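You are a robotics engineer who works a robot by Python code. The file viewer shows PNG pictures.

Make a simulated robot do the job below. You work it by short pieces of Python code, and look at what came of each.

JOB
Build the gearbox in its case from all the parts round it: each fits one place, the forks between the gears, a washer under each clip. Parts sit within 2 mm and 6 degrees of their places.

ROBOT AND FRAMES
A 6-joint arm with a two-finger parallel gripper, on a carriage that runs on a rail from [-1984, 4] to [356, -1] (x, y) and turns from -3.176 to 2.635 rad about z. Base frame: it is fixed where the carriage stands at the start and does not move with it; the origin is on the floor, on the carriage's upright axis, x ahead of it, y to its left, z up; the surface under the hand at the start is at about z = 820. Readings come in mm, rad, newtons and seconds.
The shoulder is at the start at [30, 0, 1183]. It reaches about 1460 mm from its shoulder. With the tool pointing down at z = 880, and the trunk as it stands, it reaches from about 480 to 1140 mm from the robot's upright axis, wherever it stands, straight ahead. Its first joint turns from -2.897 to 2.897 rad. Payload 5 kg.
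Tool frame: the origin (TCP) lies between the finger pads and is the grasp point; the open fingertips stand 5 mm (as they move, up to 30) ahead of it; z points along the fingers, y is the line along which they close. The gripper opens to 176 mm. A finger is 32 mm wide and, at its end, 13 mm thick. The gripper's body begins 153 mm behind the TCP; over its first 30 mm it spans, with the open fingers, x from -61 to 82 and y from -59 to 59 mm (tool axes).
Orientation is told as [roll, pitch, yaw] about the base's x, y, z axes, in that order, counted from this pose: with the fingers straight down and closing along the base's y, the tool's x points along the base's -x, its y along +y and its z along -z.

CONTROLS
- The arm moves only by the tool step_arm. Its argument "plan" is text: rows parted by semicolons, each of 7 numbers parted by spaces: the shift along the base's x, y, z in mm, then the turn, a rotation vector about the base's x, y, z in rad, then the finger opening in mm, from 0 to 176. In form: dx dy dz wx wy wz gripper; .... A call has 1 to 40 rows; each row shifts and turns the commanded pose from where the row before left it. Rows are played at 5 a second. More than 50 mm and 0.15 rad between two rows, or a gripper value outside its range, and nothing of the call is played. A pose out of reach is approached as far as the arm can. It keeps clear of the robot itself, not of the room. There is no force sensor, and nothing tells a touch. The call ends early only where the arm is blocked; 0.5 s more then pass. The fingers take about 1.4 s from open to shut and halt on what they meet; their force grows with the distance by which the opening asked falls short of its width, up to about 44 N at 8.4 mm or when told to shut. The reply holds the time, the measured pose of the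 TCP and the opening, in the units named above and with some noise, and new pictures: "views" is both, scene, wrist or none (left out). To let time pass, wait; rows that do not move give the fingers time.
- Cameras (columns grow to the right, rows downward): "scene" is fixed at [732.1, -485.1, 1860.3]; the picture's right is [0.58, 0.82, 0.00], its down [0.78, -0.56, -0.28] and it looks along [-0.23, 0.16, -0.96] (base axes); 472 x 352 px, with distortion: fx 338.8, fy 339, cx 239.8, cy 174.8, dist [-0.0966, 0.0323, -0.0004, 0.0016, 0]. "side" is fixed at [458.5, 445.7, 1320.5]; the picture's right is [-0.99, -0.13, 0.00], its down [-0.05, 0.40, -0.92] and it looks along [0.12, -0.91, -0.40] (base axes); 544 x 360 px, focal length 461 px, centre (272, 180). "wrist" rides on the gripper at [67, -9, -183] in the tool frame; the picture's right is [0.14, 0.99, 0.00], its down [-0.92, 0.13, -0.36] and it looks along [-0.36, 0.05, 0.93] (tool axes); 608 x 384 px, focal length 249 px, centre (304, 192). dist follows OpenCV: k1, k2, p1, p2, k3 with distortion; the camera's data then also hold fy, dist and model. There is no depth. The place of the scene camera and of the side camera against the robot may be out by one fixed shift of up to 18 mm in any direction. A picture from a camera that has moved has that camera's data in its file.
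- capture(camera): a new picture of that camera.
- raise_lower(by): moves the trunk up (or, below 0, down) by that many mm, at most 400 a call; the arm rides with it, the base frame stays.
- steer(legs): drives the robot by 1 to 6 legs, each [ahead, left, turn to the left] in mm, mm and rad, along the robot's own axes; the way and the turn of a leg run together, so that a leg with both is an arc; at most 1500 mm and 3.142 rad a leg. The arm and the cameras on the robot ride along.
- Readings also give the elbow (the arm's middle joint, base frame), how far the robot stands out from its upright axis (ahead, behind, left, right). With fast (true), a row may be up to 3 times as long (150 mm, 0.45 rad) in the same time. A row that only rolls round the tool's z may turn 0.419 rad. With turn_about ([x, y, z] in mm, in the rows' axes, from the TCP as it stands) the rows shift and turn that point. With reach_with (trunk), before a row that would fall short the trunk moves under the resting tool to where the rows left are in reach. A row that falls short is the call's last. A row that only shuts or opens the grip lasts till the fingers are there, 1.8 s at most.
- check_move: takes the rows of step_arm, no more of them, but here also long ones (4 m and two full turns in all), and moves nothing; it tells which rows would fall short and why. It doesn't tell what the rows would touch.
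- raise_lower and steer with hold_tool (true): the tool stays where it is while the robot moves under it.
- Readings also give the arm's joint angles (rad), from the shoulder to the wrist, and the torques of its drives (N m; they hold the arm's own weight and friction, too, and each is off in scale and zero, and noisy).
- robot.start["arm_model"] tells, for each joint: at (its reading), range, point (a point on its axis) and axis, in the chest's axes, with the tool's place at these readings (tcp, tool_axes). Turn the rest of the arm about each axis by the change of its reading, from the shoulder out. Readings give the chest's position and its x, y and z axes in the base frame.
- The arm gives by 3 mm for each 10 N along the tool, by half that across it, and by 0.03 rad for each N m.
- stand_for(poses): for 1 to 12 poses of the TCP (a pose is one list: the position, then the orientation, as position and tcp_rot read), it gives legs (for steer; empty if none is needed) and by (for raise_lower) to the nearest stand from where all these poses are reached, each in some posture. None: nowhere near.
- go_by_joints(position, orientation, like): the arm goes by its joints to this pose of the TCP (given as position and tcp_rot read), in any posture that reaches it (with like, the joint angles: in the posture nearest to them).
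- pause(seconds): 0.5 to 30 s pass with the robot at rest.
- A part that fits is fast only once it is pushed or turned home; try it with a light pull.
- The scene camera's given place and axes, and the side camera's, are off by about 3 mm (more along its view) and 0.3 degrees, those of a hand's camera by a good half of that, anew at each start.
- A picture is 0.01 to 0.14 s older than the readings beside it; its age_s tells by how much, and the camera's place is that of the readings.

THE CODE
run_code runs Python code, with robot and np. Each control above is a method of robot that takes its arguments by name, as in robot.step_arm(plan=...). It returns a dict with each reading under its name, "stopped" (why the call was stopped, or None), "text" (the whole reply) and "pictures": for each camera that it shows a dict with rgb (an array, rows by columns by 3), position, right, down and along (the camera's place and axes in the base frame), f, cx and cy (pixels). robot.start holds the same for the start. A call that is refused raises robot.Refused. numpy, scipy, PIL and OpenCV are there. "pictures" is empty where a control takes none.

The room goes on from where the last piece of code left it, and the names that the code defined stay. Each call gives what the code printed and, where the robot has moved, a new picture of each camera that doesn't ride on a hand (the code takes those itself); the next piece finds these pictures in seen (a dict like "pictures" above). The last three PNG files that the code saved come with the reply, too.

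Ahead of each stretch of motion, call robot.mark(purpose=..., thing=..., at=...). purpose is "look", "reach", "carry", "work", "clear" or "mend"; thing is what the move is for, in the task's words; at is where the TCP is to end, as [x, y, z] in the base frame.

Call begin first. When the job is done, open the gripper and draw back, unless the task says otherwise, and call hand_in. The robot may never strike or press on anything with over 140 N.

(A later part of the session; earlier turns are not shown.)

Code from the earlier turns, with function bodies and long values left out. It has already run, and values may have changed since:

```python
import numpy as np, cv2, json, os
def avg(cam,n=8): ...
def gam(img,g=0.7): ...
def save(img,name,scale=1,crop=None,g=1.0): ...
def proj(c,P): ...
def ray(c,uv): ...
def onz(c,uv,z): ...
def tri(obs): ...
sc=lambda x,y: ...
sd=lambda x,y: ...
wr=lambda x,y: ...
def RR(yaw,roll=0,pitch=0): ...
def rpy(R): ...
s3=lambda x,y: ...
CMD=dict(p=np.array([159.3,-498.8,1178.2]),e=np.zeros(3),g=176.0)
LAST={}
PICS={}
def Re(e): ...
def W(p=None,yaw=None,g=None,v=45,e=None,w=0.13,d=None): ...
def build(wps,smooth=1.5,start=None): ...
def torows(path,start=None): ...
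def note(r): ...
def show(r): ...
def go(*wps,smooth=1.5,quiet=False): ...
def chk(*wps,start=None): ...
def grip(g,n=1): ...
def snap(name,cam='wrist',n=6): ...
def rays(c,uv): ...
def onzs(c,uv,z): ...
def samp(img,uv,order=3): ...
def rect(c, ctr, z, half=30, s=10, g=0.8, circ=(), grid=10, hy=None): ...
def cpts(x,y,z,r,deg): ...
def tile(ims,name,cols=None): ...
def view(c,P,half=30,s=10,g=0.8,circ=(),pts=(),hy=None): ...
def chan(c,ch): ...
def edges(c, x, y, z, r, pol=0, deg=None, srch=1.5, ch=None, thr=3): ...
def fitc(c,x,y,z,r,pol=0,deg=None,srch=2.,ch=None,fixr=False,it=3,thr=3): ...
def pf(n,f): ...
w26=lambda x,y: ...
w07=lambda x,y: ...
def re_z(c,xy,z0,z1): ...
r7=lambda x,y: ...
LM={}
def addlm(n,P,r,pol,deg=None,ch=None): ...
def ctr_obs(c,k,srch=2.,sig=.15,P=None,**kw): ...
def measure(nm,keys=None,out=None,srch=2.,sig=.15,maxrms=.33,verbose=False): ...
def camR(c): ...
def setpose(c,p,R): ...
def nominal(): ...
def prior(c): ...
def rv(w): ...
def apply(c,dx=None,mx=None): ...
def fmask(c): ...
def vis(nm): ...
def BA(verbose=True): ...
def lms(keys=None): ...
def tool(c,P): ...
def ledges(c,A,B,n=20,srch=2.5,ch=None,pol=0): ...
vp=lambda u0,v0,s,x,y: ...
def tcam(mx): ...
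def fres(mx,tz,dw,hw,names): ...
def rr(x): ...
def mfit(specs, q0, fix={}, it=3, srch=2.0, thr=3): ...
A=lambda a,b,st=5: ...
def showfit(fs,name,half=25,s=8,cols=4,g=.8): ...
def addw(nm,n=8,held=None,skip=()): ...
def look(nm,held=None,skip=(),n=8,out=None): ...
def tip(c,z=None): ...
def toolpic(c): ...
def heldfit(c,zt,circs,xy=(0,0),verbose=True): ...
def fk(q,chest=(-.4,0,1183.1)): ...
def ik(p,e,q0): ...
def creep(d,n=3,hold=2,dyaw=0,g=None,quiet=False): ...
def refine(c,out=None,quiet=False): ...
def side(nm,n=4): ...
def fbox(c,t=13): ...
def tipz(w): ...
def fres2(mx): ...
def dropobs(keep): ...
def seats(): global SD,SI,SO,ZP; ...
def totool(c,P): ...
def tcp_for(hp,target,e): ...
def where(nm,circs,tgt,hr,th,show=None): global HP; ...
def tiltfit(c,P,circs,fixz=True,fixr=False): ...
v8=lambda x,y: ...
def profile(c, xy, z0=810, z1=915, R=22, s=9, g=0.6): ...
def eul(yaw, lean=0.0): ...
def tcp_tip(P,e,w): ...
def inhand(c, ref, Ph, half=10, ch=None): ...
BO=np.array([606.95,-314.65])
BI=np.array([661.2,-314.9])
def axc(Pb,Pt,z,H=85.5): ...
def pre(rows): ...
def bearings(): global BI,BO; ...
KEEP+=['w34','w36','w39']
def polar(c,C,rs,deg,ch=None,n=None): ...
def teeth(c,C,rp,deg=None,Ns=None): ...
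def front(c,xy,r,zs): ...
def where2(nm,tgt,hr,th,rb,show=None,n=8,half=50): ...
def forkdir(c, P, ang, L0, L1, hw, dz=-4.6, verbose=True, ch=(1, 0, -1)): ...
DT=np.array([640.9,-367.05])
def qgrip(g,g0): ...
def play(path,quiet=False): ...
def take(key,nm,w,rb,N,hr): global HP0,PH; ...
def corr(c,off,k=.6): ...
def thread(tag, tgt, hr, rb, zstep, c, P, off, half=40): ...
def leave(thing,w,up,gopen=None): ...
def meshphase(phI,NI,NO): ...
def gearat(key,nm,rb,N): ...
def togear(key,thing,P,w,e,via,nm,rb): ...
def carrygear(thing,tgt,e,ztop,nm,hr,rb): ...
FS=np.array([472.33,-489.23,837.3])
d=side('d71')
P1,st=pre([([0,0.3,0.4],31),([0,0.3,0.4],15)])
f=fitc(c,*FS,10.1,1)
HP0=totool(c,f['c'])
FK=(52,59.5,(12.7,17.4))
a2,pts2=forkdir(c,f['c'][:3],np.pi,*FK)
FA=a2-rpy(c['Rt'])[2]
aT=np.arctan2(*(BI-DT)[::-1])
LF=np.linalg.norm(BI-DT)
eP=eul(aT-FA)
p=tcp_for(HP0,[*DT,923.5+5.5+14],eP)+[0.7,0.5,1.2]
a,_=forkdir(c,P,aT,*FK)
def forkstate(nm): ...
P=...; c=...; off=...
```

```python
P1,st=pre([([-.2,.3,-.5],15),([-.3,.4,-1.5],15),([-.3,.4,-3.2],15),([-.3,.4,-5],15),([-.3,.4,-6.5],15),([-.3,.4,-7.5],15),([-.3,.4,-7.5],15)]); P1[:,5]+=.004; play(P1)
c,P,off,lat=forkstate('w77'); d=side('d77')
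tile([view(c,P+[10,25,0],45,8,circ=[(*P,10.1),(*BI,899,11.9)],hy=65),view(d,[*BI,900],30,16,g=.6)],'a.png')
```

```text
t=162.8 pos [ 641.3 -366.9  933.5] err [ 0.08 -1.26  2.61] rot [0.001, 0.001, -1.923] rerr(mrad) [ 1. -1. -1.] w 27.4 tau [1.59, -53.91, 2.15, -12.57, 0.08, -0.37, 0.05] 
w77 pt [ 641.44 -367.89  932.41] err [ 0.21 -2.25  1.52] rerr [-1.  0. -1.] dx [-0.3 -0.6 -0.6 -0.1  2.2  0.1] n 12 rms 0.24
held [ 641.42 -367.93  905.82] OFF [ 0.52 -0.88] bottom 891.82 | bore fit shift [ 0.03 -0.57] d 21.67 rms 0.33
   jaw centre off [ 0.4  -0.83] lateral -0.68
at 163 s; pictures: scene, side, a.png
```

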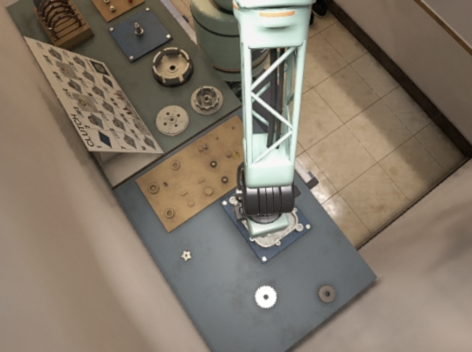

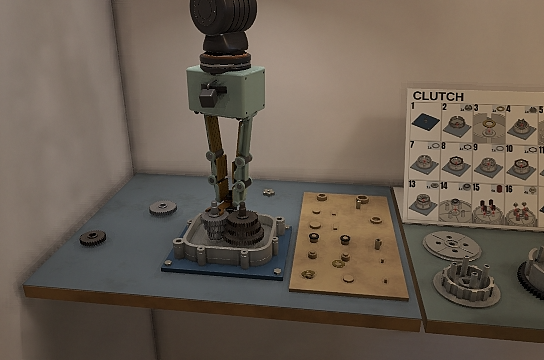

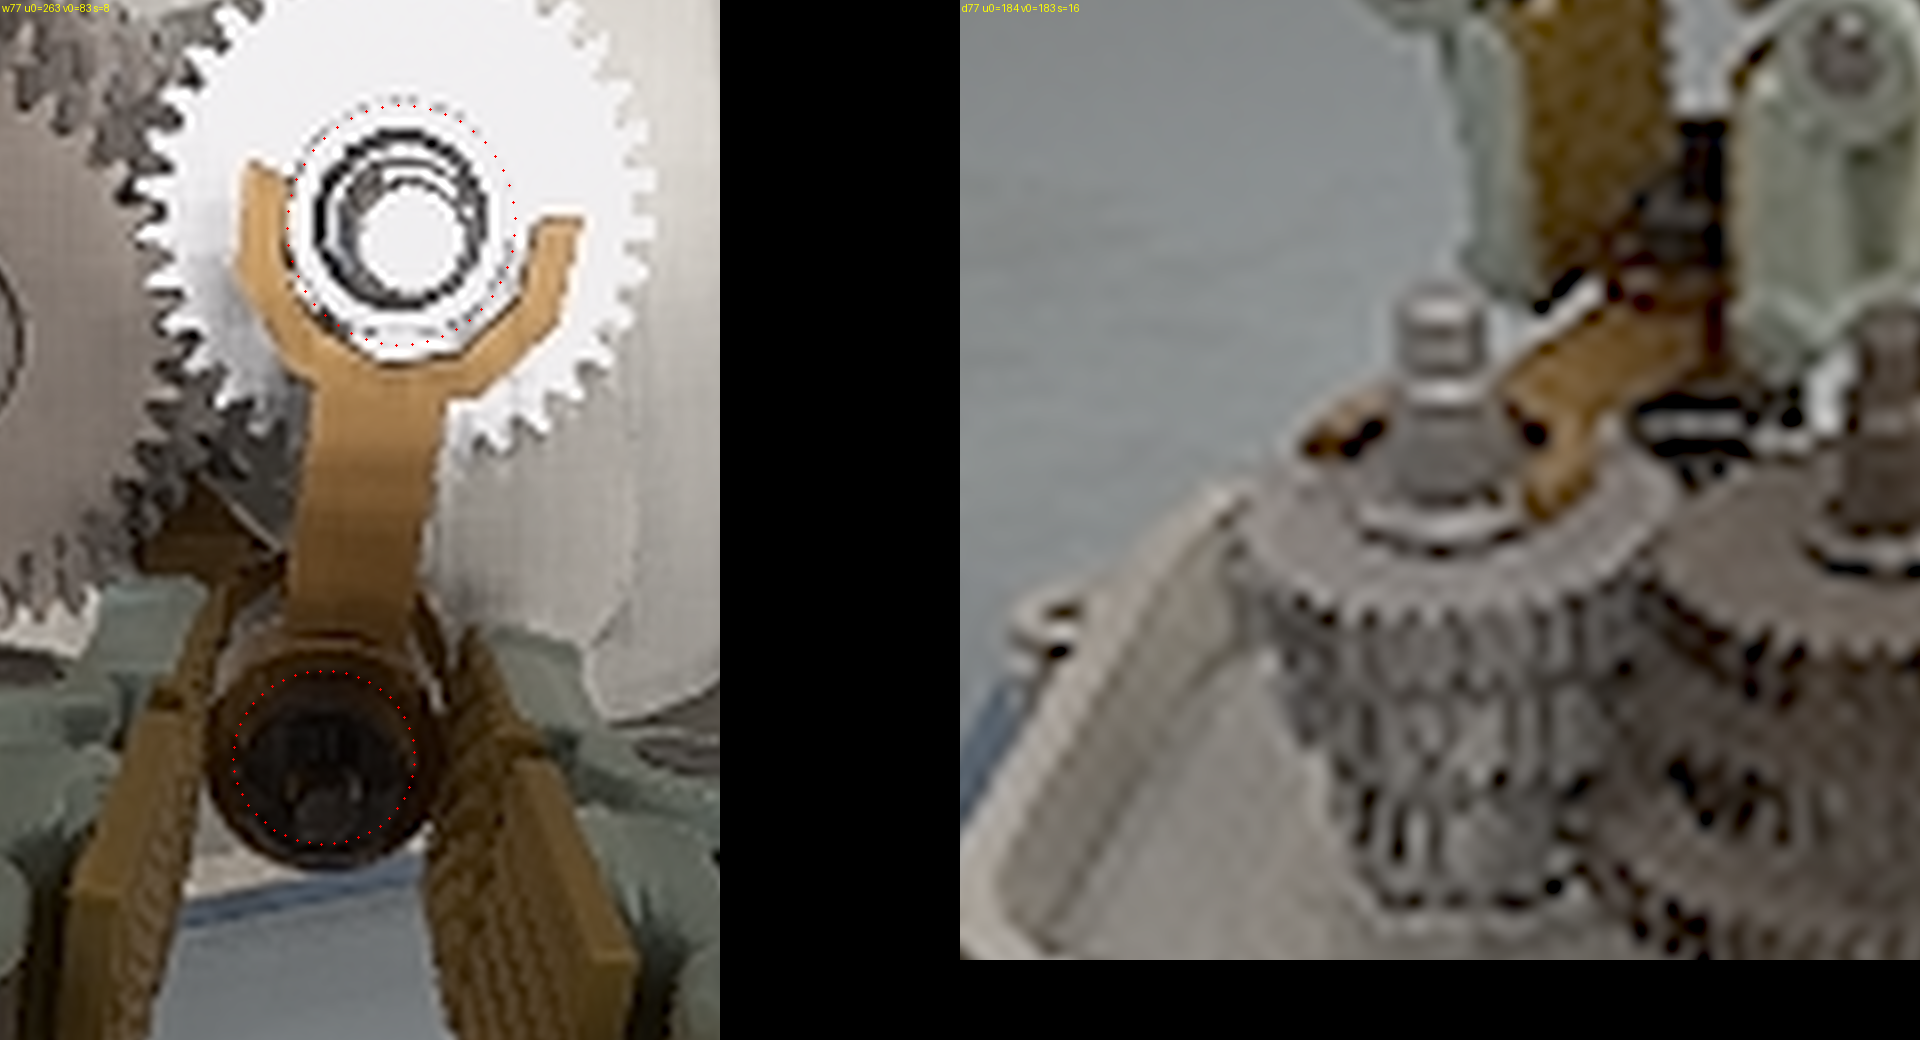

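```python
LM['forkS']['alive']=False
G5,ph5=gearat('g5','w34',7.6,40)
leave('small fork',27.4,35,36)
c,h=togear('g5','biggest grey gear',G5,58.5,eul(np.radians(-128)),[W([700,-398,968],e=eul(-2.02),g=52,v=36),W([785,-445,935],e=eul(-2.2),g=72,v=36)],'w78',7.6)
d=side('d78'); view(d,[630,-330,875],45,11,g=.65).save('b.png')
```

```text
g5 [ 823.32 -464.76  830.9     7.64] d=15.28 rms 0.11 72
(40, 7.668788690607597, 0.3288928632450409)
t=167.3 pos [ 823.1 -464.7  854.5] err [-1.12 -0.44 -1.52] rot [0.003, -0.002, -2.238] rerr(mrad) [-3. -1. -4.] w 72.2 tau [0.09, -75.98, 0.4, -17.09, 0.27, -0.27, 0.02] 
w78 pt [ 822.71 -465.68  854.63] err [-1.5  -1.41 -1.39] rerr [-5. -1. -4.] dx [ 0.1  0.2 -0.1 -0.7 -1.2  0.1] n 4 rms 0.25
g5 [ 822.76 -465.06  830.9     7.52] d=15.04 rms 0.15 72
tip [ 822.74 -465.84  821.86] closed tip z 821.3 in hand [ 0.59 -0.44 23.73]
at 167 s; pictures: scene, side, b.png
```

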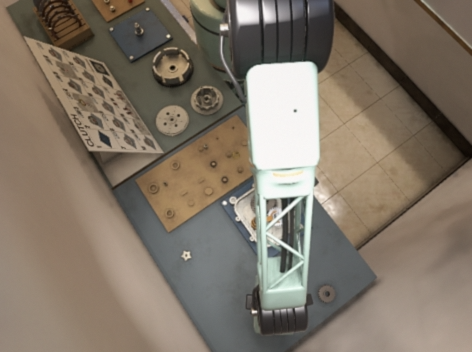

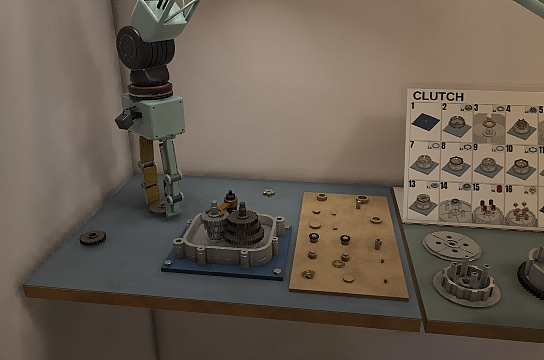

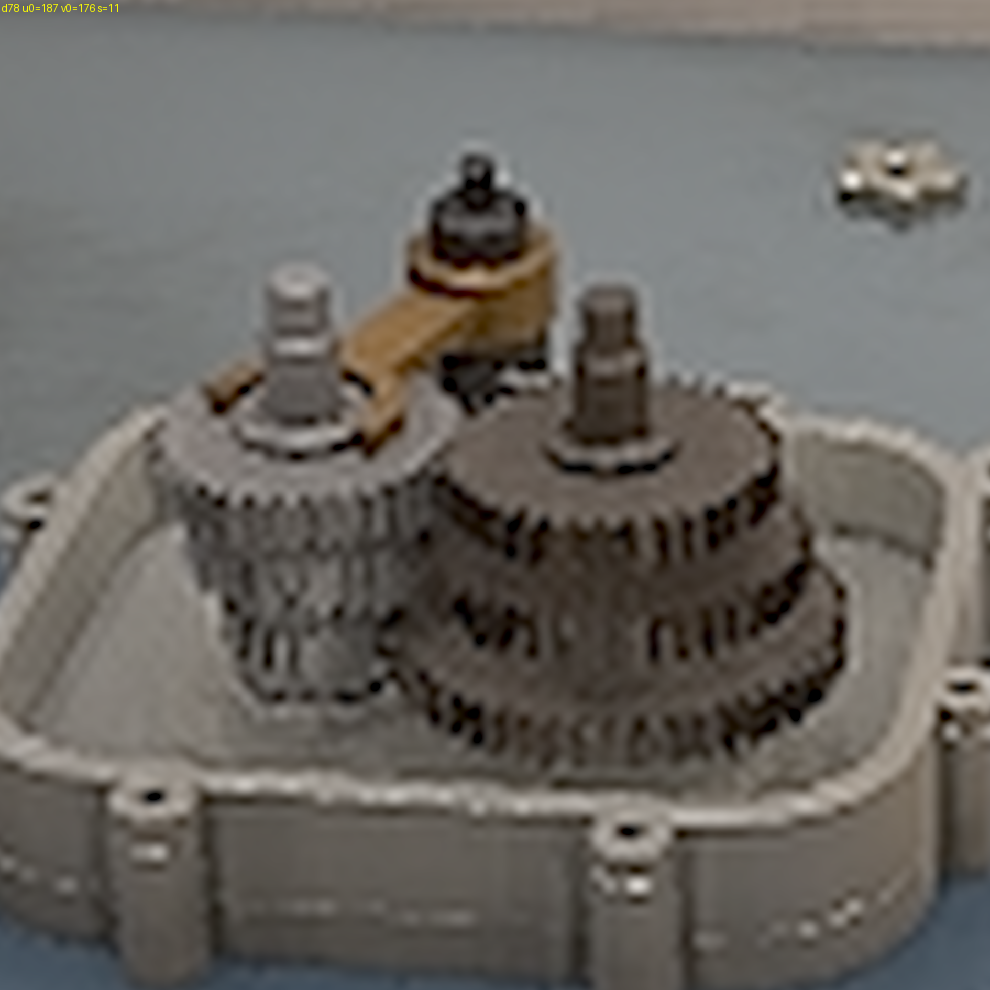

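```python
KEEP+=['w46','w49','w54','w57','w61','w73','w78']; dropobs(KEEP)
for k in LM: LM[k]['z0']=LM[k]['P'][2]
BA(); bearings(); seats(); lms(['g4','g5','star','w1','w2','clip1','clip2','dow2','bossL','bossR'])
c=take('g5','w79',58.5,7.6,40,33)
c,P,off=carrygear('biggest grey gear',BI,CMD['e'].copy(),915,'w80',33,7.6)
view(c,P,45,10,circ=[(*P,7.6),(*BI,923.4,5.4)]).save('a.png')
```

```text
BA chi2/n 0.45 mount [ 0.7   0.85 -2.17 -2.25  1.77  1.48] sd [0.14 0.12 0.13 0.46 0.53 0.46]
D0 [ 0.45 -0.11 -1.5   1.24  2.22 -1.33] n 16 rms 0.28 []
S0 [ -1.04   2.73 -11.36   0.33  -0.48  -0.27] n 16 rms 0.13 []
w0 [ 0.07  0.11  0.07  1.39 -0.48 -0.12] n 8 rms 0.09 []
w1 [-0.09 -0.3   0.01 -0.8   0.34  0.26] n 13 rms 0.08 []
w12 [ 0.49 -0.3  -0.34 -0.25 -0.36 -1.24] n 11 rms 0.06 []
w14 [ 0.1  -0.29 -0.26 -1.19 -0.35  0.8 ] n 8 rms 0.08 []
w2 [ 0.17 -0.01  0.26  0.06 -0.14  0.87] n 15 rms 0.08 []
w20 [-0.24  0.42 -0.11  0.05  0.23  0.5 ] n 9 rms 0.07 []
w21 [-0.05 -0.15  0.17  0.34 -0.52 -1.6 ] n 9 rms 0.08 []
w24 [ 0.03 -0.41  0.54  0.02  1.09  0.67] n 13 rms 0.09 []
w27 [ 0.12  0.11  0.09  0.1  -0.1  -0.14] n 3 rms 0.07 []
w3 [ 0.14 -0.03  0.27 -0.93  0.72  0.34] n 9 rms 0.08 []
w30 [-0.32  0.19  0.52  0.13  0.89 -0.45] n 14 rms 0.12 []
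w34 [-0.19 -0.18 -0.23 -0.51  0.05  0.65] n 4 rms 0.05 []
w36 [-0.35  0.61 -0.49 -0.14 -0.7  -0.05] n 13 rms 0.07 []
w39 [-0.45 -0.33 -0.13 -0.29  0.45  0.47] n 7 rms 0.07 []
w4 [ 0.37  0.1  -0.16  1.14  0.7   0.34] n 5 rms 0.09 []
w46 [-0.23  0.41 -0.87  0.18  0.76 -0.13] n 7 rms 0.09 []
w49 [ 0.3  -0.23 -0.5  -0.58 -0.2  -1.28] n 12 rms 0.07 []
w54 [ 0.27  0.6   0.1   0.49 -0.24 -0.27] n 3 rms 0.10 []
w57 [-0.06  0.01  0.23  0.19 -0.27  0.5 ] n 12 rms 0.09 []
w6 [-0.12  0.41  0.35 -0.18  0.92 -0.8 ] n 10 rms 0.08 []
w61 [ 0.02 -0.68 -0.01 -0.86 -0.59  0.11] n 11 rms 0.08 []
w73 [-0.11 -0.32  0.57 -0.63 -0.48 -0.07] n 14 rms 0.09 []
w78 [ 0.14  0.26 -0.08  0.03 -0.73  0.26] n 4 rms 0.05 []
[ 607.2  -314.65] [ 661.46 -314.99]
seat O [ 607.15 -314.61  844.62   21.28] d=42.56 rms 0.16 105
seat I [ 661.37 -314.83  844.61   16.25] d=32.50 rms 0.13 55
seat D [ 641.09 -366.82  844.76    8.23] d=16.46 rms 0.12 86
g4 [ 918.4  -318.03  831.63] [0.5  0.22 0.79] [15.4, 14.8]
g5 [ 822.86 -464.92  831.31] [0.19 0.18 0.38] [15.3, 14.9, 14.8, 15.0]
star [ 594.29 -586.75  823.96] [0.15 0.19 0.28] [7.1, 5.7, 7.2, 7.1, 7.1, 7.5, 7.2, 6.9, 6.8]
w1 [ 477.94 -245.52  828.27] [0.15 0.18 0.43] [23.9, 23.9, 24.0, 23.4, 24.3, 23.3]
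w2 [ 424.08 -287.75  825.38] [0.15 0.14 0.27] [21.9, 22.8, 22.2, 22.2, 22.7, 22.1, 22.6]
clip1 [ 472.88 -364.3   835.05] [0.16 0.16 0.36] [21.0, 20.5, 21.3, 20.4, 21.3, 21.4, 21.1, 20.8, 20.6, 21.2]
clip2 [ 410.8  -364.05  835.31] [0.19 0.19 0.42] [20.6, 20.2, 21.5, 20.6, 21.2]
dow2 [ 378.27 -521.25  842.53] [0.21 0.36 1.38] [6.8, 6.8]
bossL [ 545.05 -382.46  859.65] [0.1  0.1  0.19] [21.8, 21.3, 21.6, 21.3, 21.4, 21.4, 21.4, 21.5, 21.5, 21.3, 21.4]
bossR [ 721.56 -272.81  859.67] [0.13 0.11 0.19] [21.6, 21.6, 21.4, 21.4, 21.3, 21.4, 21.4, 21.4]
t=168.2 pos [ 823.1 -464.7  854.8] err [-1.12 -0.44 -1.22] rot [0.005, -0.002, -2.238] rerr(mrad) [-5. -3. -4.] w 58.4 tau [0.54, -73.45, 3.03, -15.39, 0.22, 0.0, -0.03] 
w79 pt [ 822.58 -465.56  855.13] err [-1.64 -1.29 -0.89] rerr [-5. -1. -4.] dx [-0.1  0.3  0.  -0.8 -0.8  0.3] n 4 rms 0.20
g5 [ 822.83 -465.41  830.9     7.52] d=15.04 rms 0.15 72
HP0 [ 0.36 -0.   24.23] phase (40, 7.667935260697881, 0.11187347857854262)
t=170.8 pos [ 660.7 -317.7  971.8] err [-1.24 -2.93  0.97] rot [0.005, -0.004, -2.238] rerr(mrad) [-6. -1. -4.] w 58.4 tau [1.8, -56.91, 2.72, -14.04, 0.38, -0.45, -0.12] 
w80 pt [ 661.52 -318.18  971.46] err [-0.42 -3.41  0.63] rerr [-5.  0. -4.] dx [ 0.1  0.1 -0.1 -0.4  0.5  0.3] n 9 rms 0.06
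held [ 661.74 -318.03  947.23] OFF [ 0.28 -3.05] bottom 931.93 | bore fit shift [-0.01  0.1 ] d 15.36 rms 0.23
at 171 s; pictures: scene, side, a.png
```

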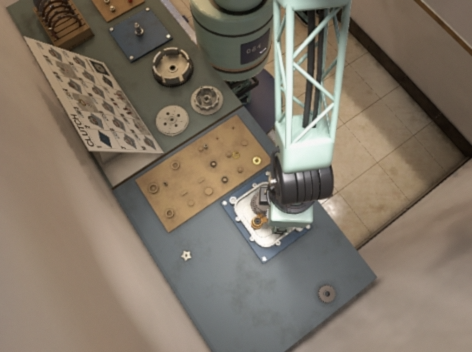

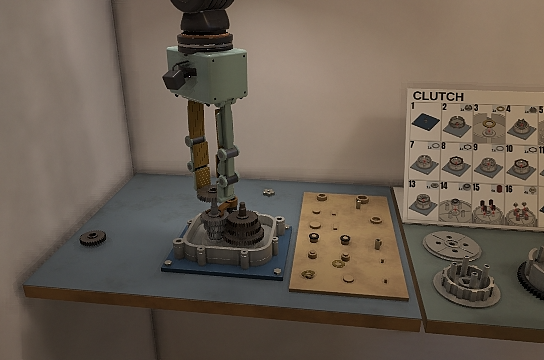

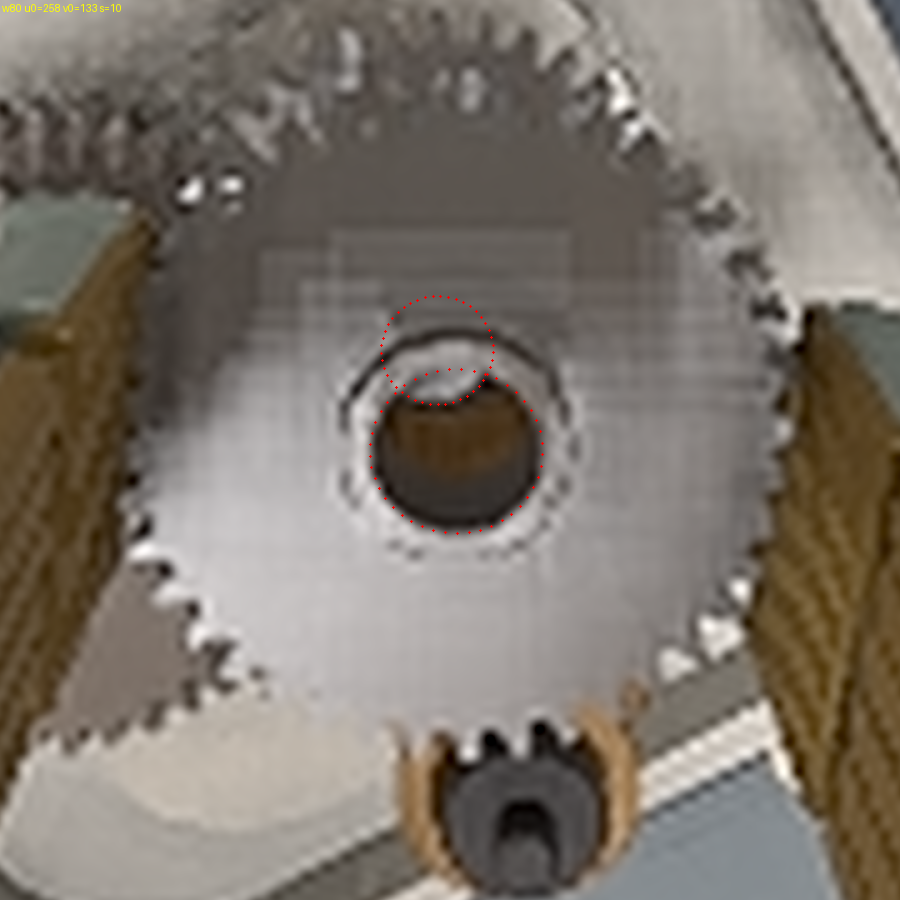

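```python
creep([*corr(c,off,.8),-4.5],3,2); c,P,off=where2('w81',BI,33,15.3,7.6)
if np.hypot(*off)>1.5:
    creep([*corr(c,off),-.5],2,2); c,P,off=where2('w81b',BI,33,15.3,7.6)
assert np.hypot(*off)<1.6
c,P,off=thread('w82',BI,33,7.6,914.9,c,P,off,half=45)
```

```text
t=171.8 pos [ 661.6 -317.1  967.5] err [-0.29 -3.05  1.17] rot [0.005, -0.002, -2.238] rerr(mrad) [-5. -3. -4.] w 58.4 tau [-0.11, -55.95, 1.18, -13.88, 0.39, -0.49, -0.03] 
w81 pt [ 662.07 -316.84  966.56] err [ 0.18 -2.78  0.22] rerr [-5.  1. -4.] dx [ 0.3  0.7 -0.7 -0.8  2.3  0.1] n 8 rms 0.07
held [ 662.27 -316.68  942.32] OFF [ 0.8  -1.69] bottom 927.02 | bore fit shift [0.02 0.18] d 15.45 rms 0.22
t=172.7 pos [ 662.1 -314.3  965.9] err [ 0.49 -0.57  0.07] rot [0.005, -0.002, -2.238] rerr(mrad) [-5. -3. -4.] w 58.4 tau [0.23, -56.75, 1.17, -14.8, 0.54, -0.34, -0.16] 
w81b pt [ 661.43 -314.93  966.12] err [-0.18 -1.2   0.29] rerr [-6.  0. -4.] dx [-0.8 -0.1  0.2 -0.6  1.7 -0.2] n 8 rms 0.05
held [ 661.64 -314.79  941.89] OFF [0.18 0.2 ] bottom 926.59 | bore fit shift [0.07 0.21] d 15.55 rms 0.25
t=173.7 pos [ 661.5 -314.7  960.5] err [-0.3  -0.28  2.07] rot [0.005, -0.002, -2.238] rerr(mrad) [-5. -3. -4.] w 58.4 tau [0.3, -56.21, -0.69, -13.46, 0.47, -0.47, -0.08] 
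w82a pt [ 661.83 -315.11  958.39] err [ 0.03 -0.69 -0.04] rerr [-6.  1. -4.] dx [ 0.3  0.4 -1.4 -0.9  2.4  1. ] n 8 rms 0.06
held [ 662.03 -314.98  934.16] OFF [0.57 0.01] bottom 918.86 | bore fit shift [-0.08  0.13] d 15.32 rms 0.17
t=175.1 pos [ 660.3 -314.9  950.3] err [-1.29 -0.37  0.07] rot [0.003, -0.002, -2.238] rerr(mrad) [-3. -1. -4.] w 58.4 tau [0.42, -57.7, 2.31, -13.8, 0.35, -0.49, -0.08] 
w82c pt [ 661.   -315.7   950.27] err [-0.6  -1.17  0.04] rerr [-4.  2. -5.] dx [ 0.4 -0.8  0.2 -1.7  1.9 -0.4] n 8 rms 0.06
held [ 661.17 -315.53  926.04] OFF [-0.29 -0.54] bottom 910.74 | bore fit shift [-0.08  0.06] d 15.22 rms 0.11
t=176.1 pos [ 661.8 -315.3  939.4] err [ 0.21 -0.77  3.47] rot [0.0, -0.006, -2.24] rerr(mrad) [-5.  4. -6.] w 58.4 tau [0.72, -54.15, 2.08, -13.35, 0.43, -1.32, -0.1] 
w82d pt [ 661.61 -315.03  939.18] err [ 0.02 -0.5   3.25] rerr [-6.  3. -4.] dx [-0.1  0.9 -0.3 -1.1 -0.1  2.1] n 8 rms 0.08
held [ 661.76 -314.89  914.95] OFF [0.29 0.09] bottom 899.65 | bore fit shift [-0.13 -0.26] d 15.94 rms 0.32
at 176 s; pictures: scene, side, a.png
```

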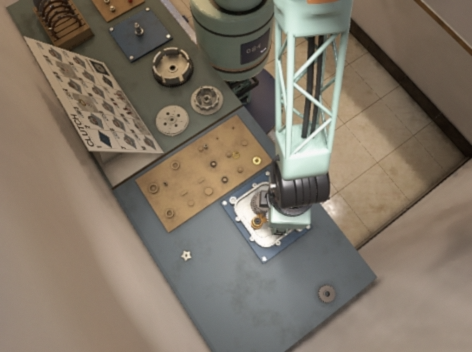

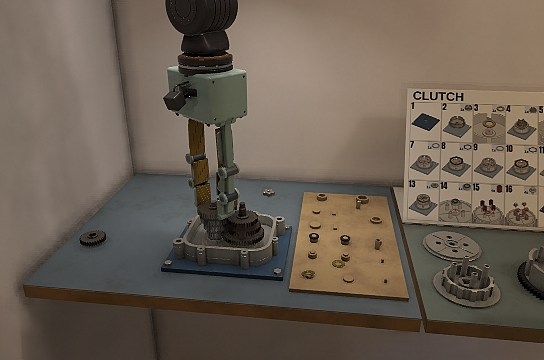

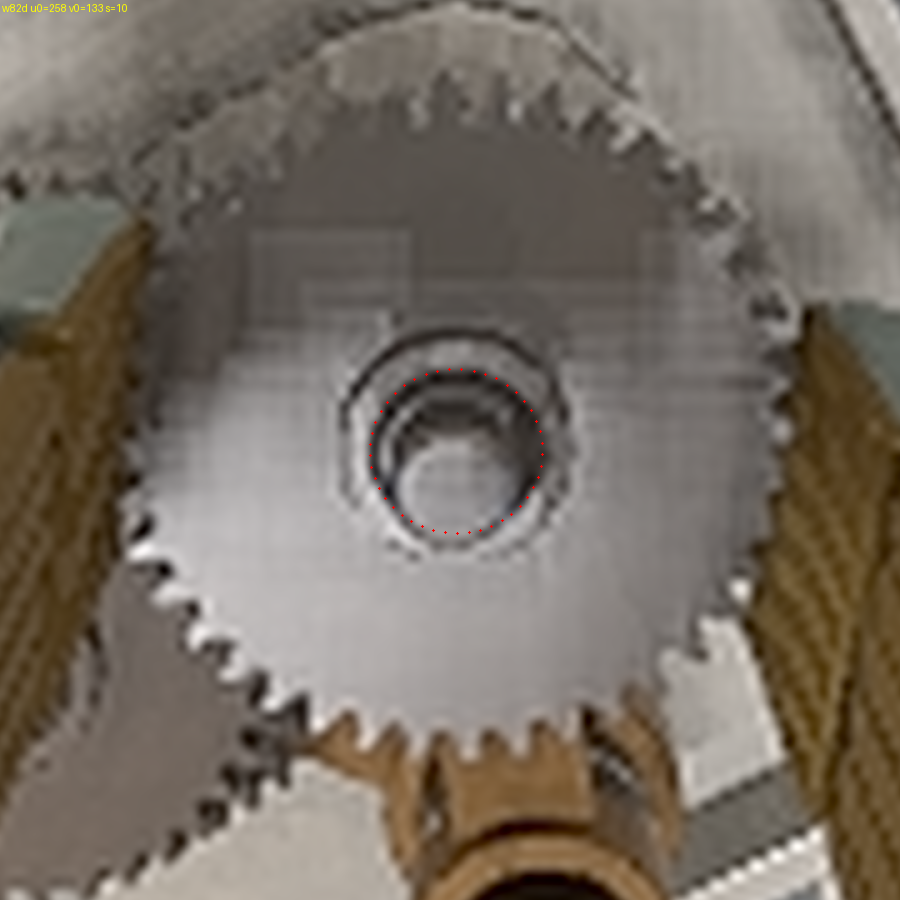

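```python
phI=PH+np.degrees(rpy(c['Rt'])[2]); print('g5 phase',phI)
G4,ph4=gearat('g4','w54',7.6,32); want=meshphase(phI,40,32); dyaw=(want-ph4+180/32)%(360/32)-180/32; print(want,dyaw)
leave('biggest grey gear',58.4,27)
e4=eul(np.radians(-16-dyaw),.08)
c,h=togear('g4','last brown gear',G4,46.5,e4,[W([730,-316,965],e=eul(-1.6,.02),g=64,v=36),W([860,-318,925],e=eul(-.55,.08),g=61,v=36)],'w83',7.6)
d=side('d83'); view(d,[630,-330,885],45,11,g=.65).save('b.png')
```

```text
g5 phase 7.635655721290419
g4 [ 918.63 -318.15  830.9     7.71] d=15.42 rms 0.18 72
(32, 9.385343461565224, 0.22393619421598163)
7.330430348386976 -2.054913113178248
t=182.1 pos [ 915.5 -318.5  856. ] err [-1.45 -1.5   0.03] rot [0.001, -0.08, -0.245] rerr(mrad) [ 1. -0. -2.] w 60.2 tau [0.36, -75.38, 2.03, -16.56, 0.36, -0.64, 0.14] 
w83 pt [ 916.56 -318.63  855.93] err [-0.38 -1.63 -0.04] rerr [ 0.  0. -0.] dx [ 0.2 -0.6  0.1 -0.2 -0.1 -0. ] n 1 rms 0.03
g4 [ 918.62 -318.11  830.9     7.63] d=15.27 rms 0.17 72
tip [ 919.14 -319.26  822.75] closed tip z 822.7 in hand [ 0.13  0.99 25.1 ]
at 182 s; pictures: scene, side, b.png
```

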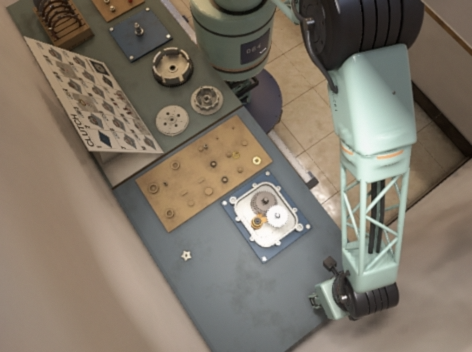

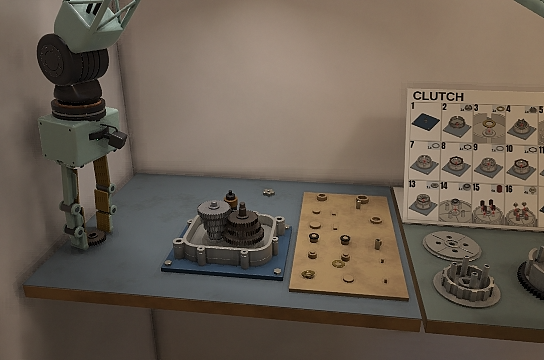

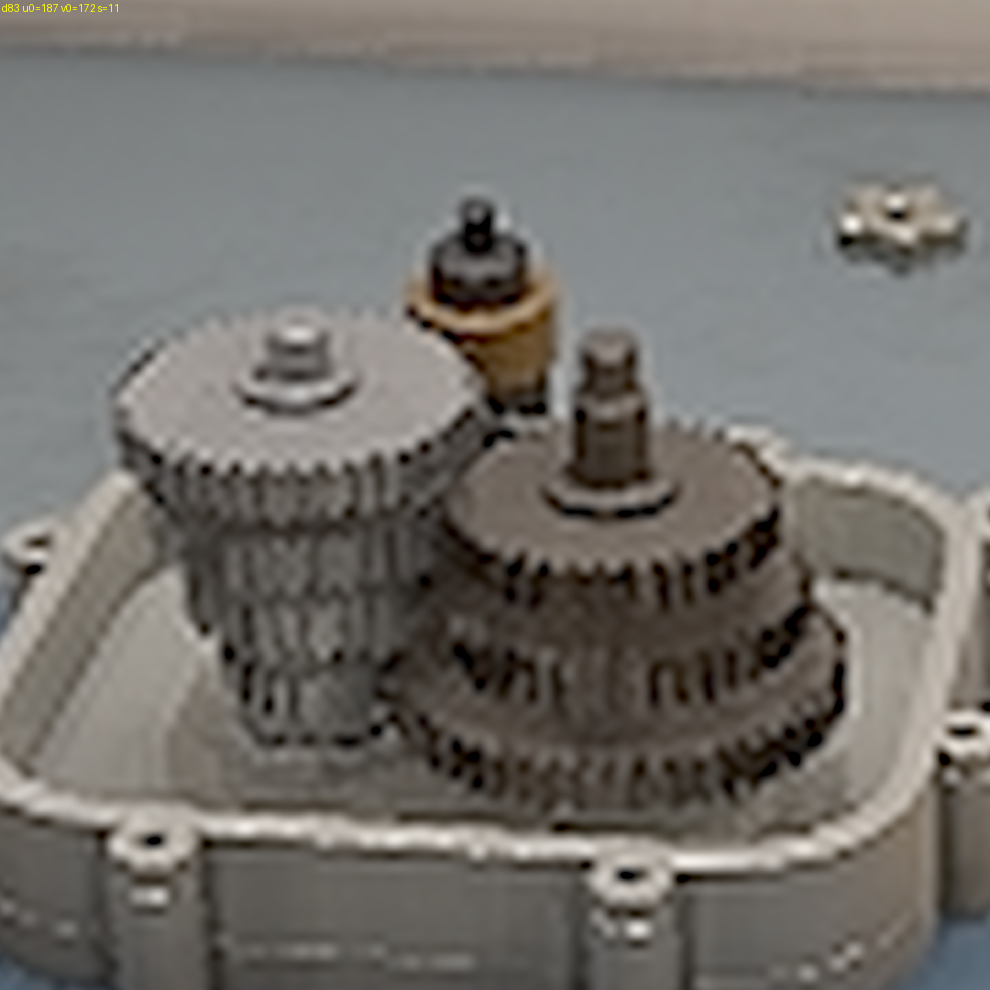

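```python
c=take('g4','w84',46.5,7.6,32,27)
yaw=want-PH; yaw=yaw+(360/32)*np.round((-16-yaw)/(360/32)); print(yaw)
c,P,off=carrygear('last brown gear',BO,eul(np.radians(yaw),.08),915,'w85',27,7.6)
if np.hypot(*off)>1.5:
    creep([*corr(c,off,.7),-3],3,2); c,P,off=where2('w85b',BO,27,15.3,7.6)
assert np.hypot(*off)<1.6
c,P,off=thread('w86',BO,27,7.6,914.9,c,P,off,half=45)
```

```text
t=183.0 pos [ 915.5 -318.5  856.2] err [-1.45 -1.5   0.23] rot [0.001, -0.08, -0.245] rerr(mrad) [ 1. -0. -2.] w 45.8 tau [0.25, -73.74, 2.37, -17.01, 0.68, -0.61, 0.0] 
w84 pt [ 916.29 -318.06  856.01] err [-0.66 -1.05  0.04] rerr [ 0.  0. -0.] dx [0. 0. 0. 0. 0. 0.] n 0 
g4 [ 918.02 -318.48  830.9     7.67] d=15.34 rms 0.17 72
HP0 [ 0.22 -0.   25.17] phase (32, 8.762874651924871, 0.15051713190214538)
-15.404913324631956
t=185.9 pos [ 605.7 -314.4  970.7] err [-0.47 -0.73 -1.01] rot [0.001, -0.083, -0.268] rerr(mrad) [ 0. -3.  1.] w 45.8 tau [-1.13, -51.52, 0.98, -11.61, 0.38, -0.63, -0.15] 
w85 pt [ 605.25 -314.55  970.81] err [-0.91 -0.88 -0.9 ] rerr [ 0. -2.  1.] dx [-0.6  0.2  0.   0.5  0.1  0.3] n 11 rms 0.08
held [ 607.04 -315.03  945.7 ] OFF [-0.16 -0.37] bottom 930.40 | bore fit shift [-0.09 -0.09] d 15.41 rms 0.29
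t=187.0 pos [ 608.4 -313.9  959.3] err [ 2.22 -0.34 -0.  ] rot [-0.001, -0.081, -0.268] rerr(mrad) [-1. -1.  1.] w 45.8 tau [-0.64, -52.27, 2.09, -11.85, 0.54, -0.65, -0.1] 
w86a pt [ 607.65 -313.78  958.94] err [ 1.47 -0.22 -0.36] rerr [-0.  1.  0.] dx [-0.1 -0.  -0.3  0.6 -0.1 -0.5] n 10 rms 0.09
held [ 609.35 -314.27  933.83] OFF [2.15 0.38] bottom 918.53 | bore fit shift [-0.12 -0.15] d 15.32 rms 0.23
t=187.8 pos [ 606.1 -313.9  959.6] err [ 0.77 -0.12  1.3 ] rot [-0.001, -0.082, -0.268] rerr(mrad) [-1. -2.  1.] w 45.8 tau [-0.6, -52.28, 0.93, -13.1, 0.61, -0.52, -0.24] 
w86b pt [ 606.27 -314.02  958.77] err [ 0.94 -0.25  0.47] rerr [-0. -0.  0.] dx [ 0.5 -0.2 -0.2  0.2  0.6 -0.2] n 10 rms 0.08
held [ 608.   -314.51  933.67] OFF [0.8  0.14] bottom 918.37 | bore fit shift [-0.13 -0.13] d 15.34 rms 0.23
t=189.2 pos [ 605.5 -314.1  950.3] err [ 0.16 -0.31 -0.81] rot [-0.001, -0.081, -0.268] rerr(mrad) [-1. -1.  1.] w 45.8 tau [-1.03, -52.66, 1.32, -11.9, 0.41, -0.61, 0.27] 
w86c pt [ 605.73 -314.46  950.61] err [ 0.38 -0.67 -0.49] rerr [-0.  1.  0.] dx [-0.4 -0.1  0.4 -0.1  0.7 -0.6] n 9 rms 0.08
held [ 607.43 -314.95  925.51] OFF [ 0.23 -0.3 ] bottom 910.21 | bore fit shift [ 0.04 -0.12] d 15.10 rms 0.21
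t=190.2 pos [ 606.  -313.2  939.5] err [0.66 0.59 2.69] rot [0.001, -0.084, -0.268] rerr(mrad) [-0. -4.  1.] w 45.8 tau [0.27, -48.76, 0.74, -9.0, 0.41, -0.87, 0.11] 
w86d pt [ 605.61 -314.12  940.11] err [ 0.27 -0.33  3.3 ] rerr [-0. -1.  0.] dx [-0.3 -0.5 -0.1 -0.3  2.1 -0.4] n 9 rms 0.07
held [ 607.37 -314.6   915.  ] OFF [0.18 0.05] bottom 899.70 | bore fit shift [-0.   -0.07] d 15.44 rms 0.35
at 190 s; pictures: scene, side, a.png
```

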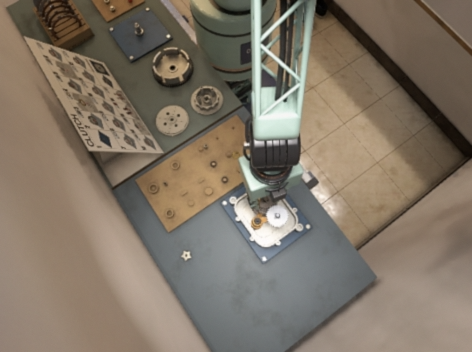

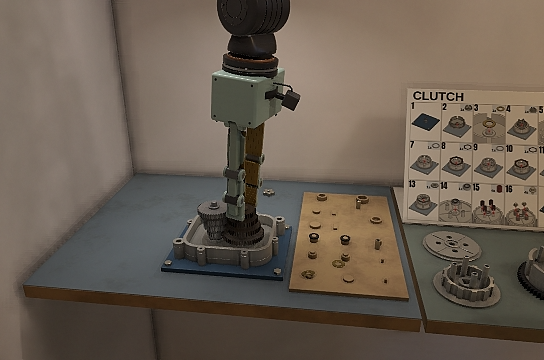

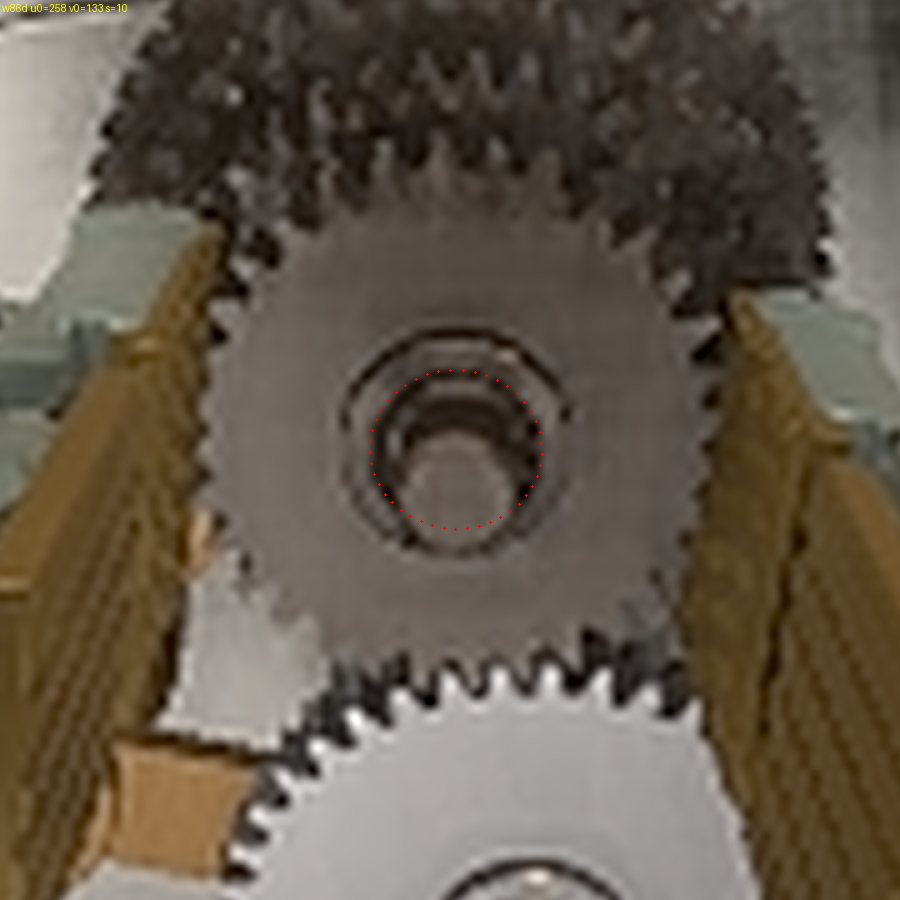

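```python
ST=LM['star']['P']
tile([rect(PICS[n],ST,ST[2],22,12,g=.7,grid=5) for n in ('w6','w34','w63')]+[rect(PICS[n],DT,923.2,16,16.5,g=.5,grid=5) for n in ('w80','w57','w65')],'a.png',3)
ims=[]
for k,ns in (('w1',('w2','w14','w6')),('w2',('w1','w14','w46')),('clip1',('w2','w14','w47')),('clip2',('w1','w14','w47'))):
    for n in ns: ims.append(rect(PICS[n],LM[k]['P'],LM[k]['P'][2],18,11,g=.7,grid=5))
tile(ims[:6],'b.png',3); tile(ims[6:],'c.png',3)
```

```text
at 190 s; pictures: a.png, b.png, c.png
```

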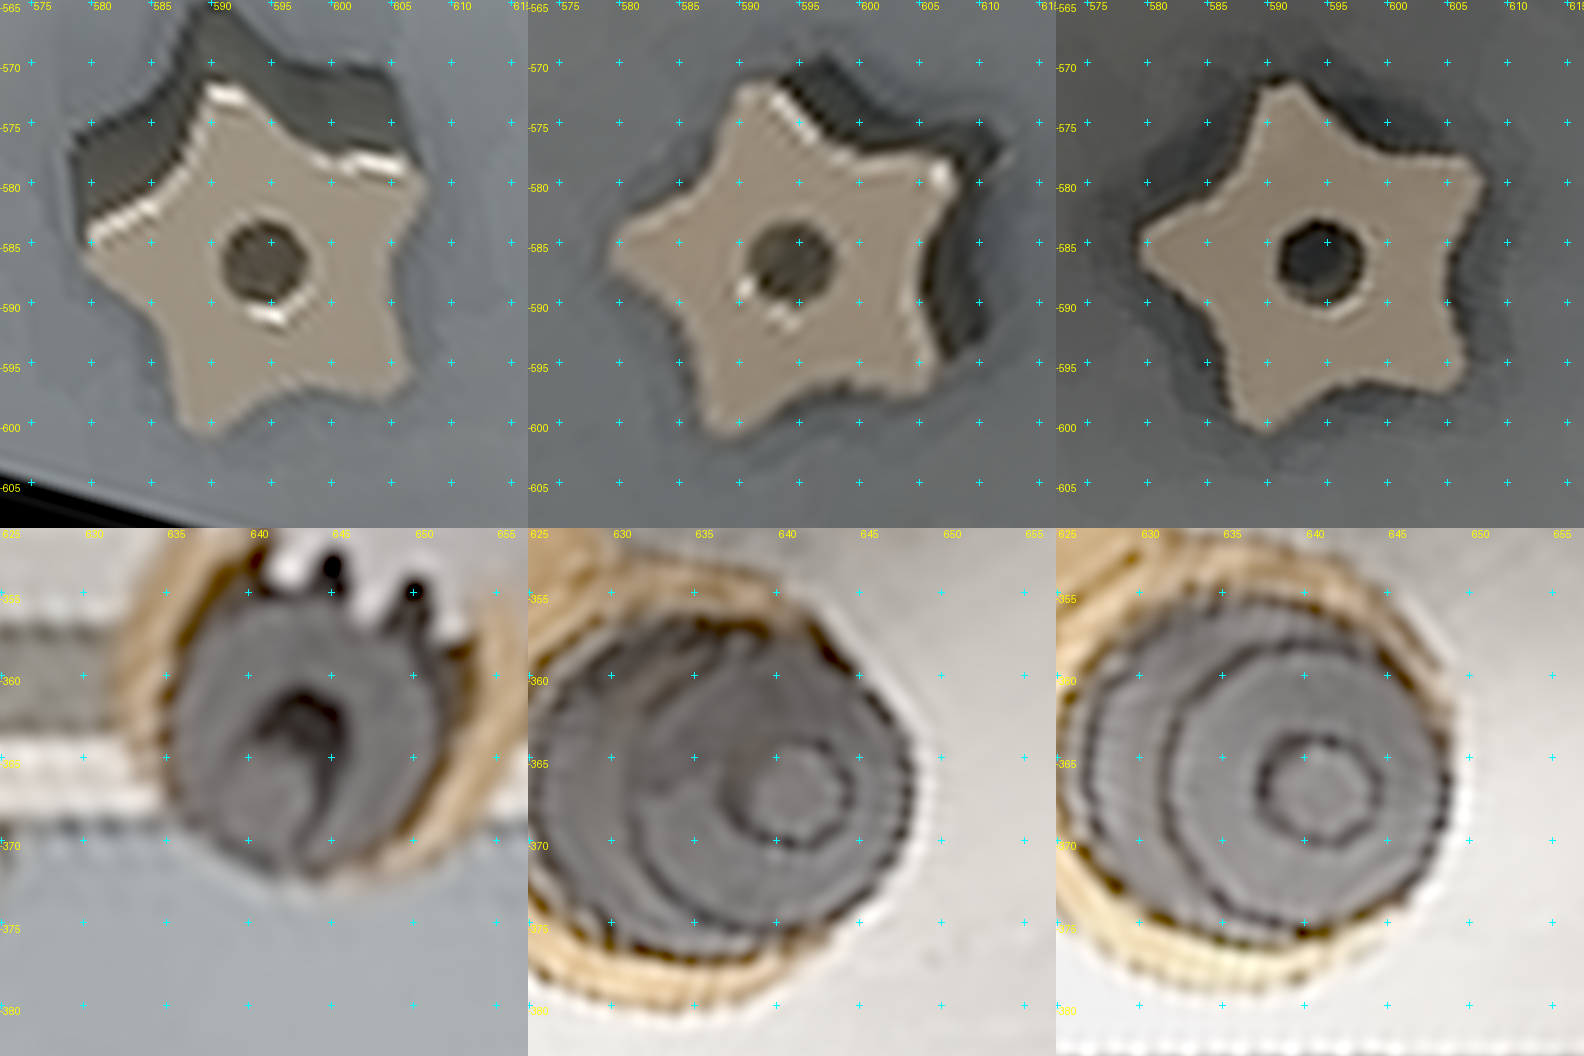

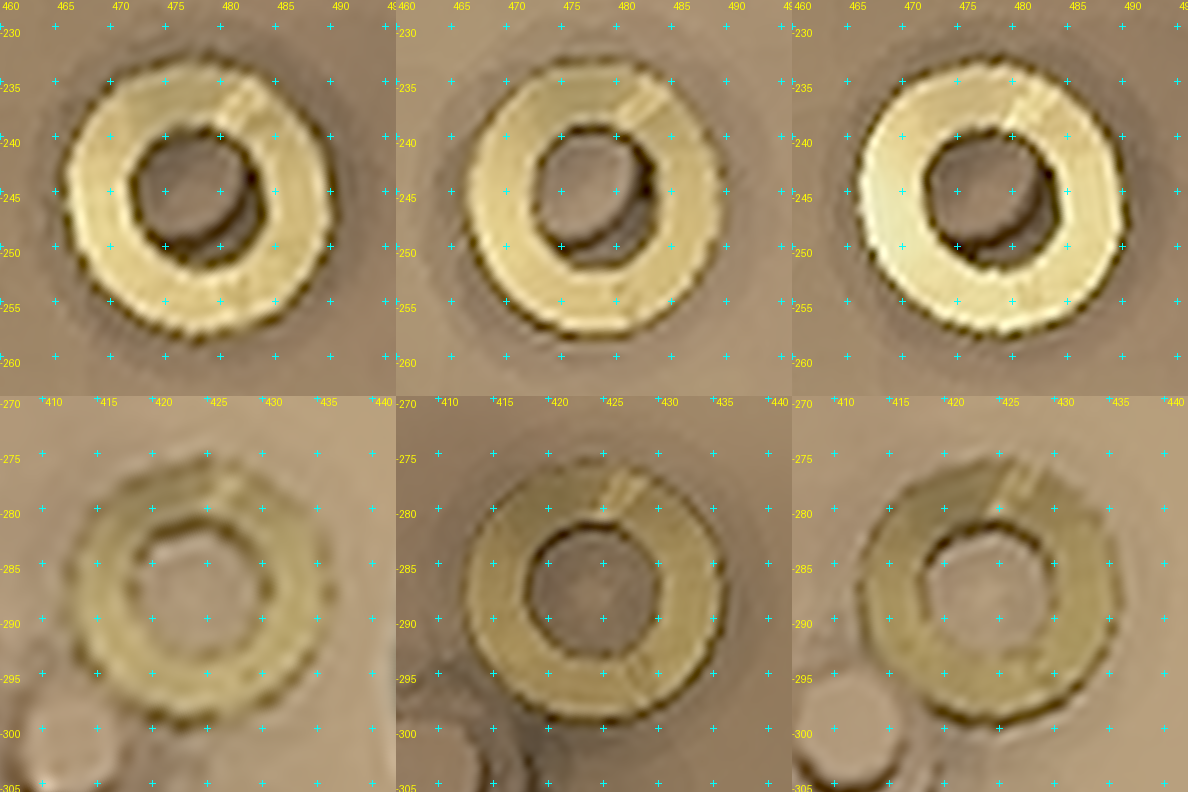

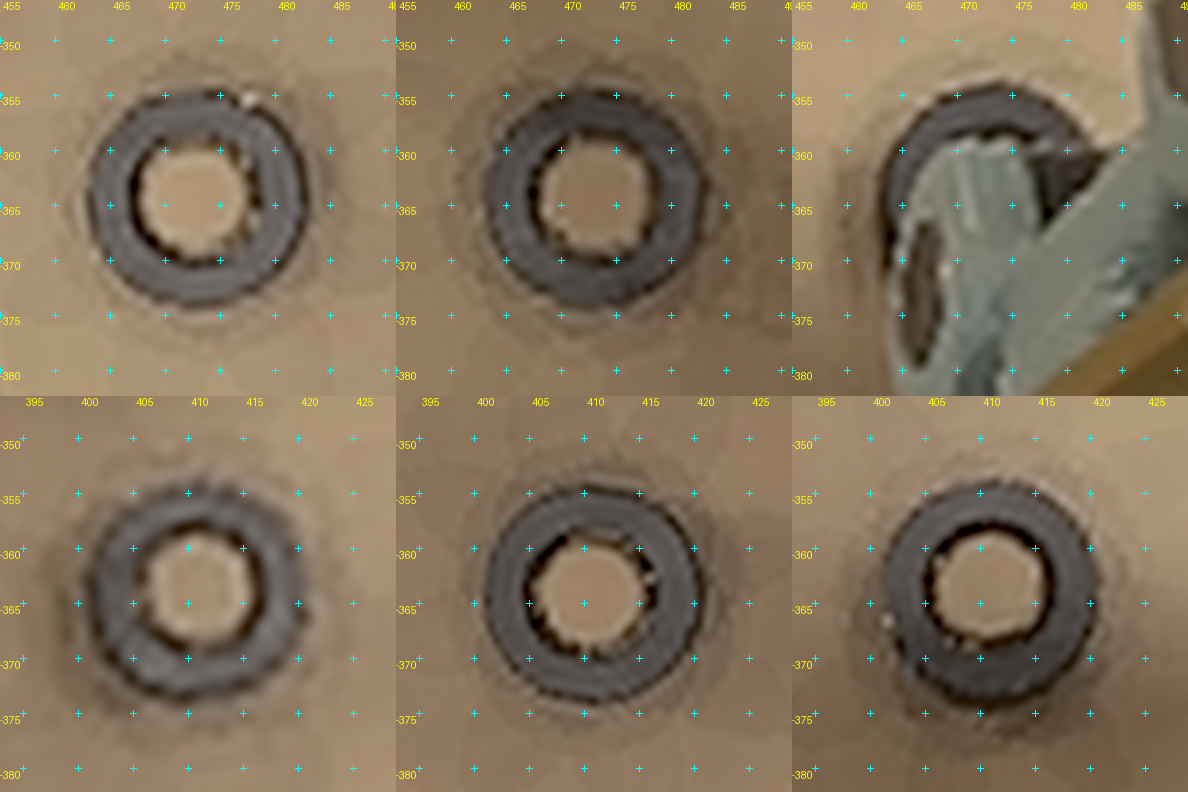

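```python
cc=PICS['w63']; dg=np.arange(0,360,1.); I=polar(cc,ST,np.array([12.5,13,13.5]),dg,(1,0,-.5)).mean(0); a5=np.degrees(-np.angle((I*np.exp(-5j*np.radians(dg))).mean()))/5%72; print('star point at',a5)
ys=np.radians(a5+36-90); print(np.degrees(ys))
leave('last brown gear',45.8,27)
eT=eul(ys); n=Re(eT)[:,1]; Pc=ST-n*1.3
p=tcp_tip([*Pc[:2],818.6],eT,27)+[0.7,0.5,0.7]
robot.mark(purpose='reach',thing='star',at=list(np.round(p,1)))
r=go(W([603,-400,962],e=eul(-.3,.05),g=50,v=40),W(p+[2,25,52],e=eT,g=42,v=42),W(p+[0,0,24],v=20),W(p,v=10),W(p))
c=look('w87'); f=fitc(c,*ST,3.5,1); pf('star',f); print('tip',tip(c),tool(c,[0,0,tipz(27)]),totool(c,f['c']))
d=side('d87'); view(d,[630,-330,885],45,11,g=.65).save('b.png'); view(c,ST,35,10,pts=[fbox(c)]).save('a.png')
```

```text
star point at 31.05717933001052
-22.942820669989487
t=195.0 pos [ 595.2 -589.5  850.8] err [ 0.71 -2.05 -1.1 ] rot [0.0, 0.003, -0.403] rerr(mrad) [ 1.  3. -3.] w 41.7 tau [0.44, -67.02, 1.87, -13.71, 0.31, -0.29, 0.15] 
w87 pt [ 594.21 -589.68  849.98] err [-0.28 -2.23 -1.91] rerr [-1.  1. -4.] dx [-0.6  0.6 -1.  -0.6 -1.  -1.2] n 3 rms 0.10
star [ 594.3  -586.85  823.96    3.6 ] d=7.20 rms 0.10 72
tip [ 594.17 -589.7   816.7 ] [[ 594.17 -589.7   817.39]] [ 1.    2.67 26.02]
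at 195 s; pictures: scene, side, b.png, a.png
```

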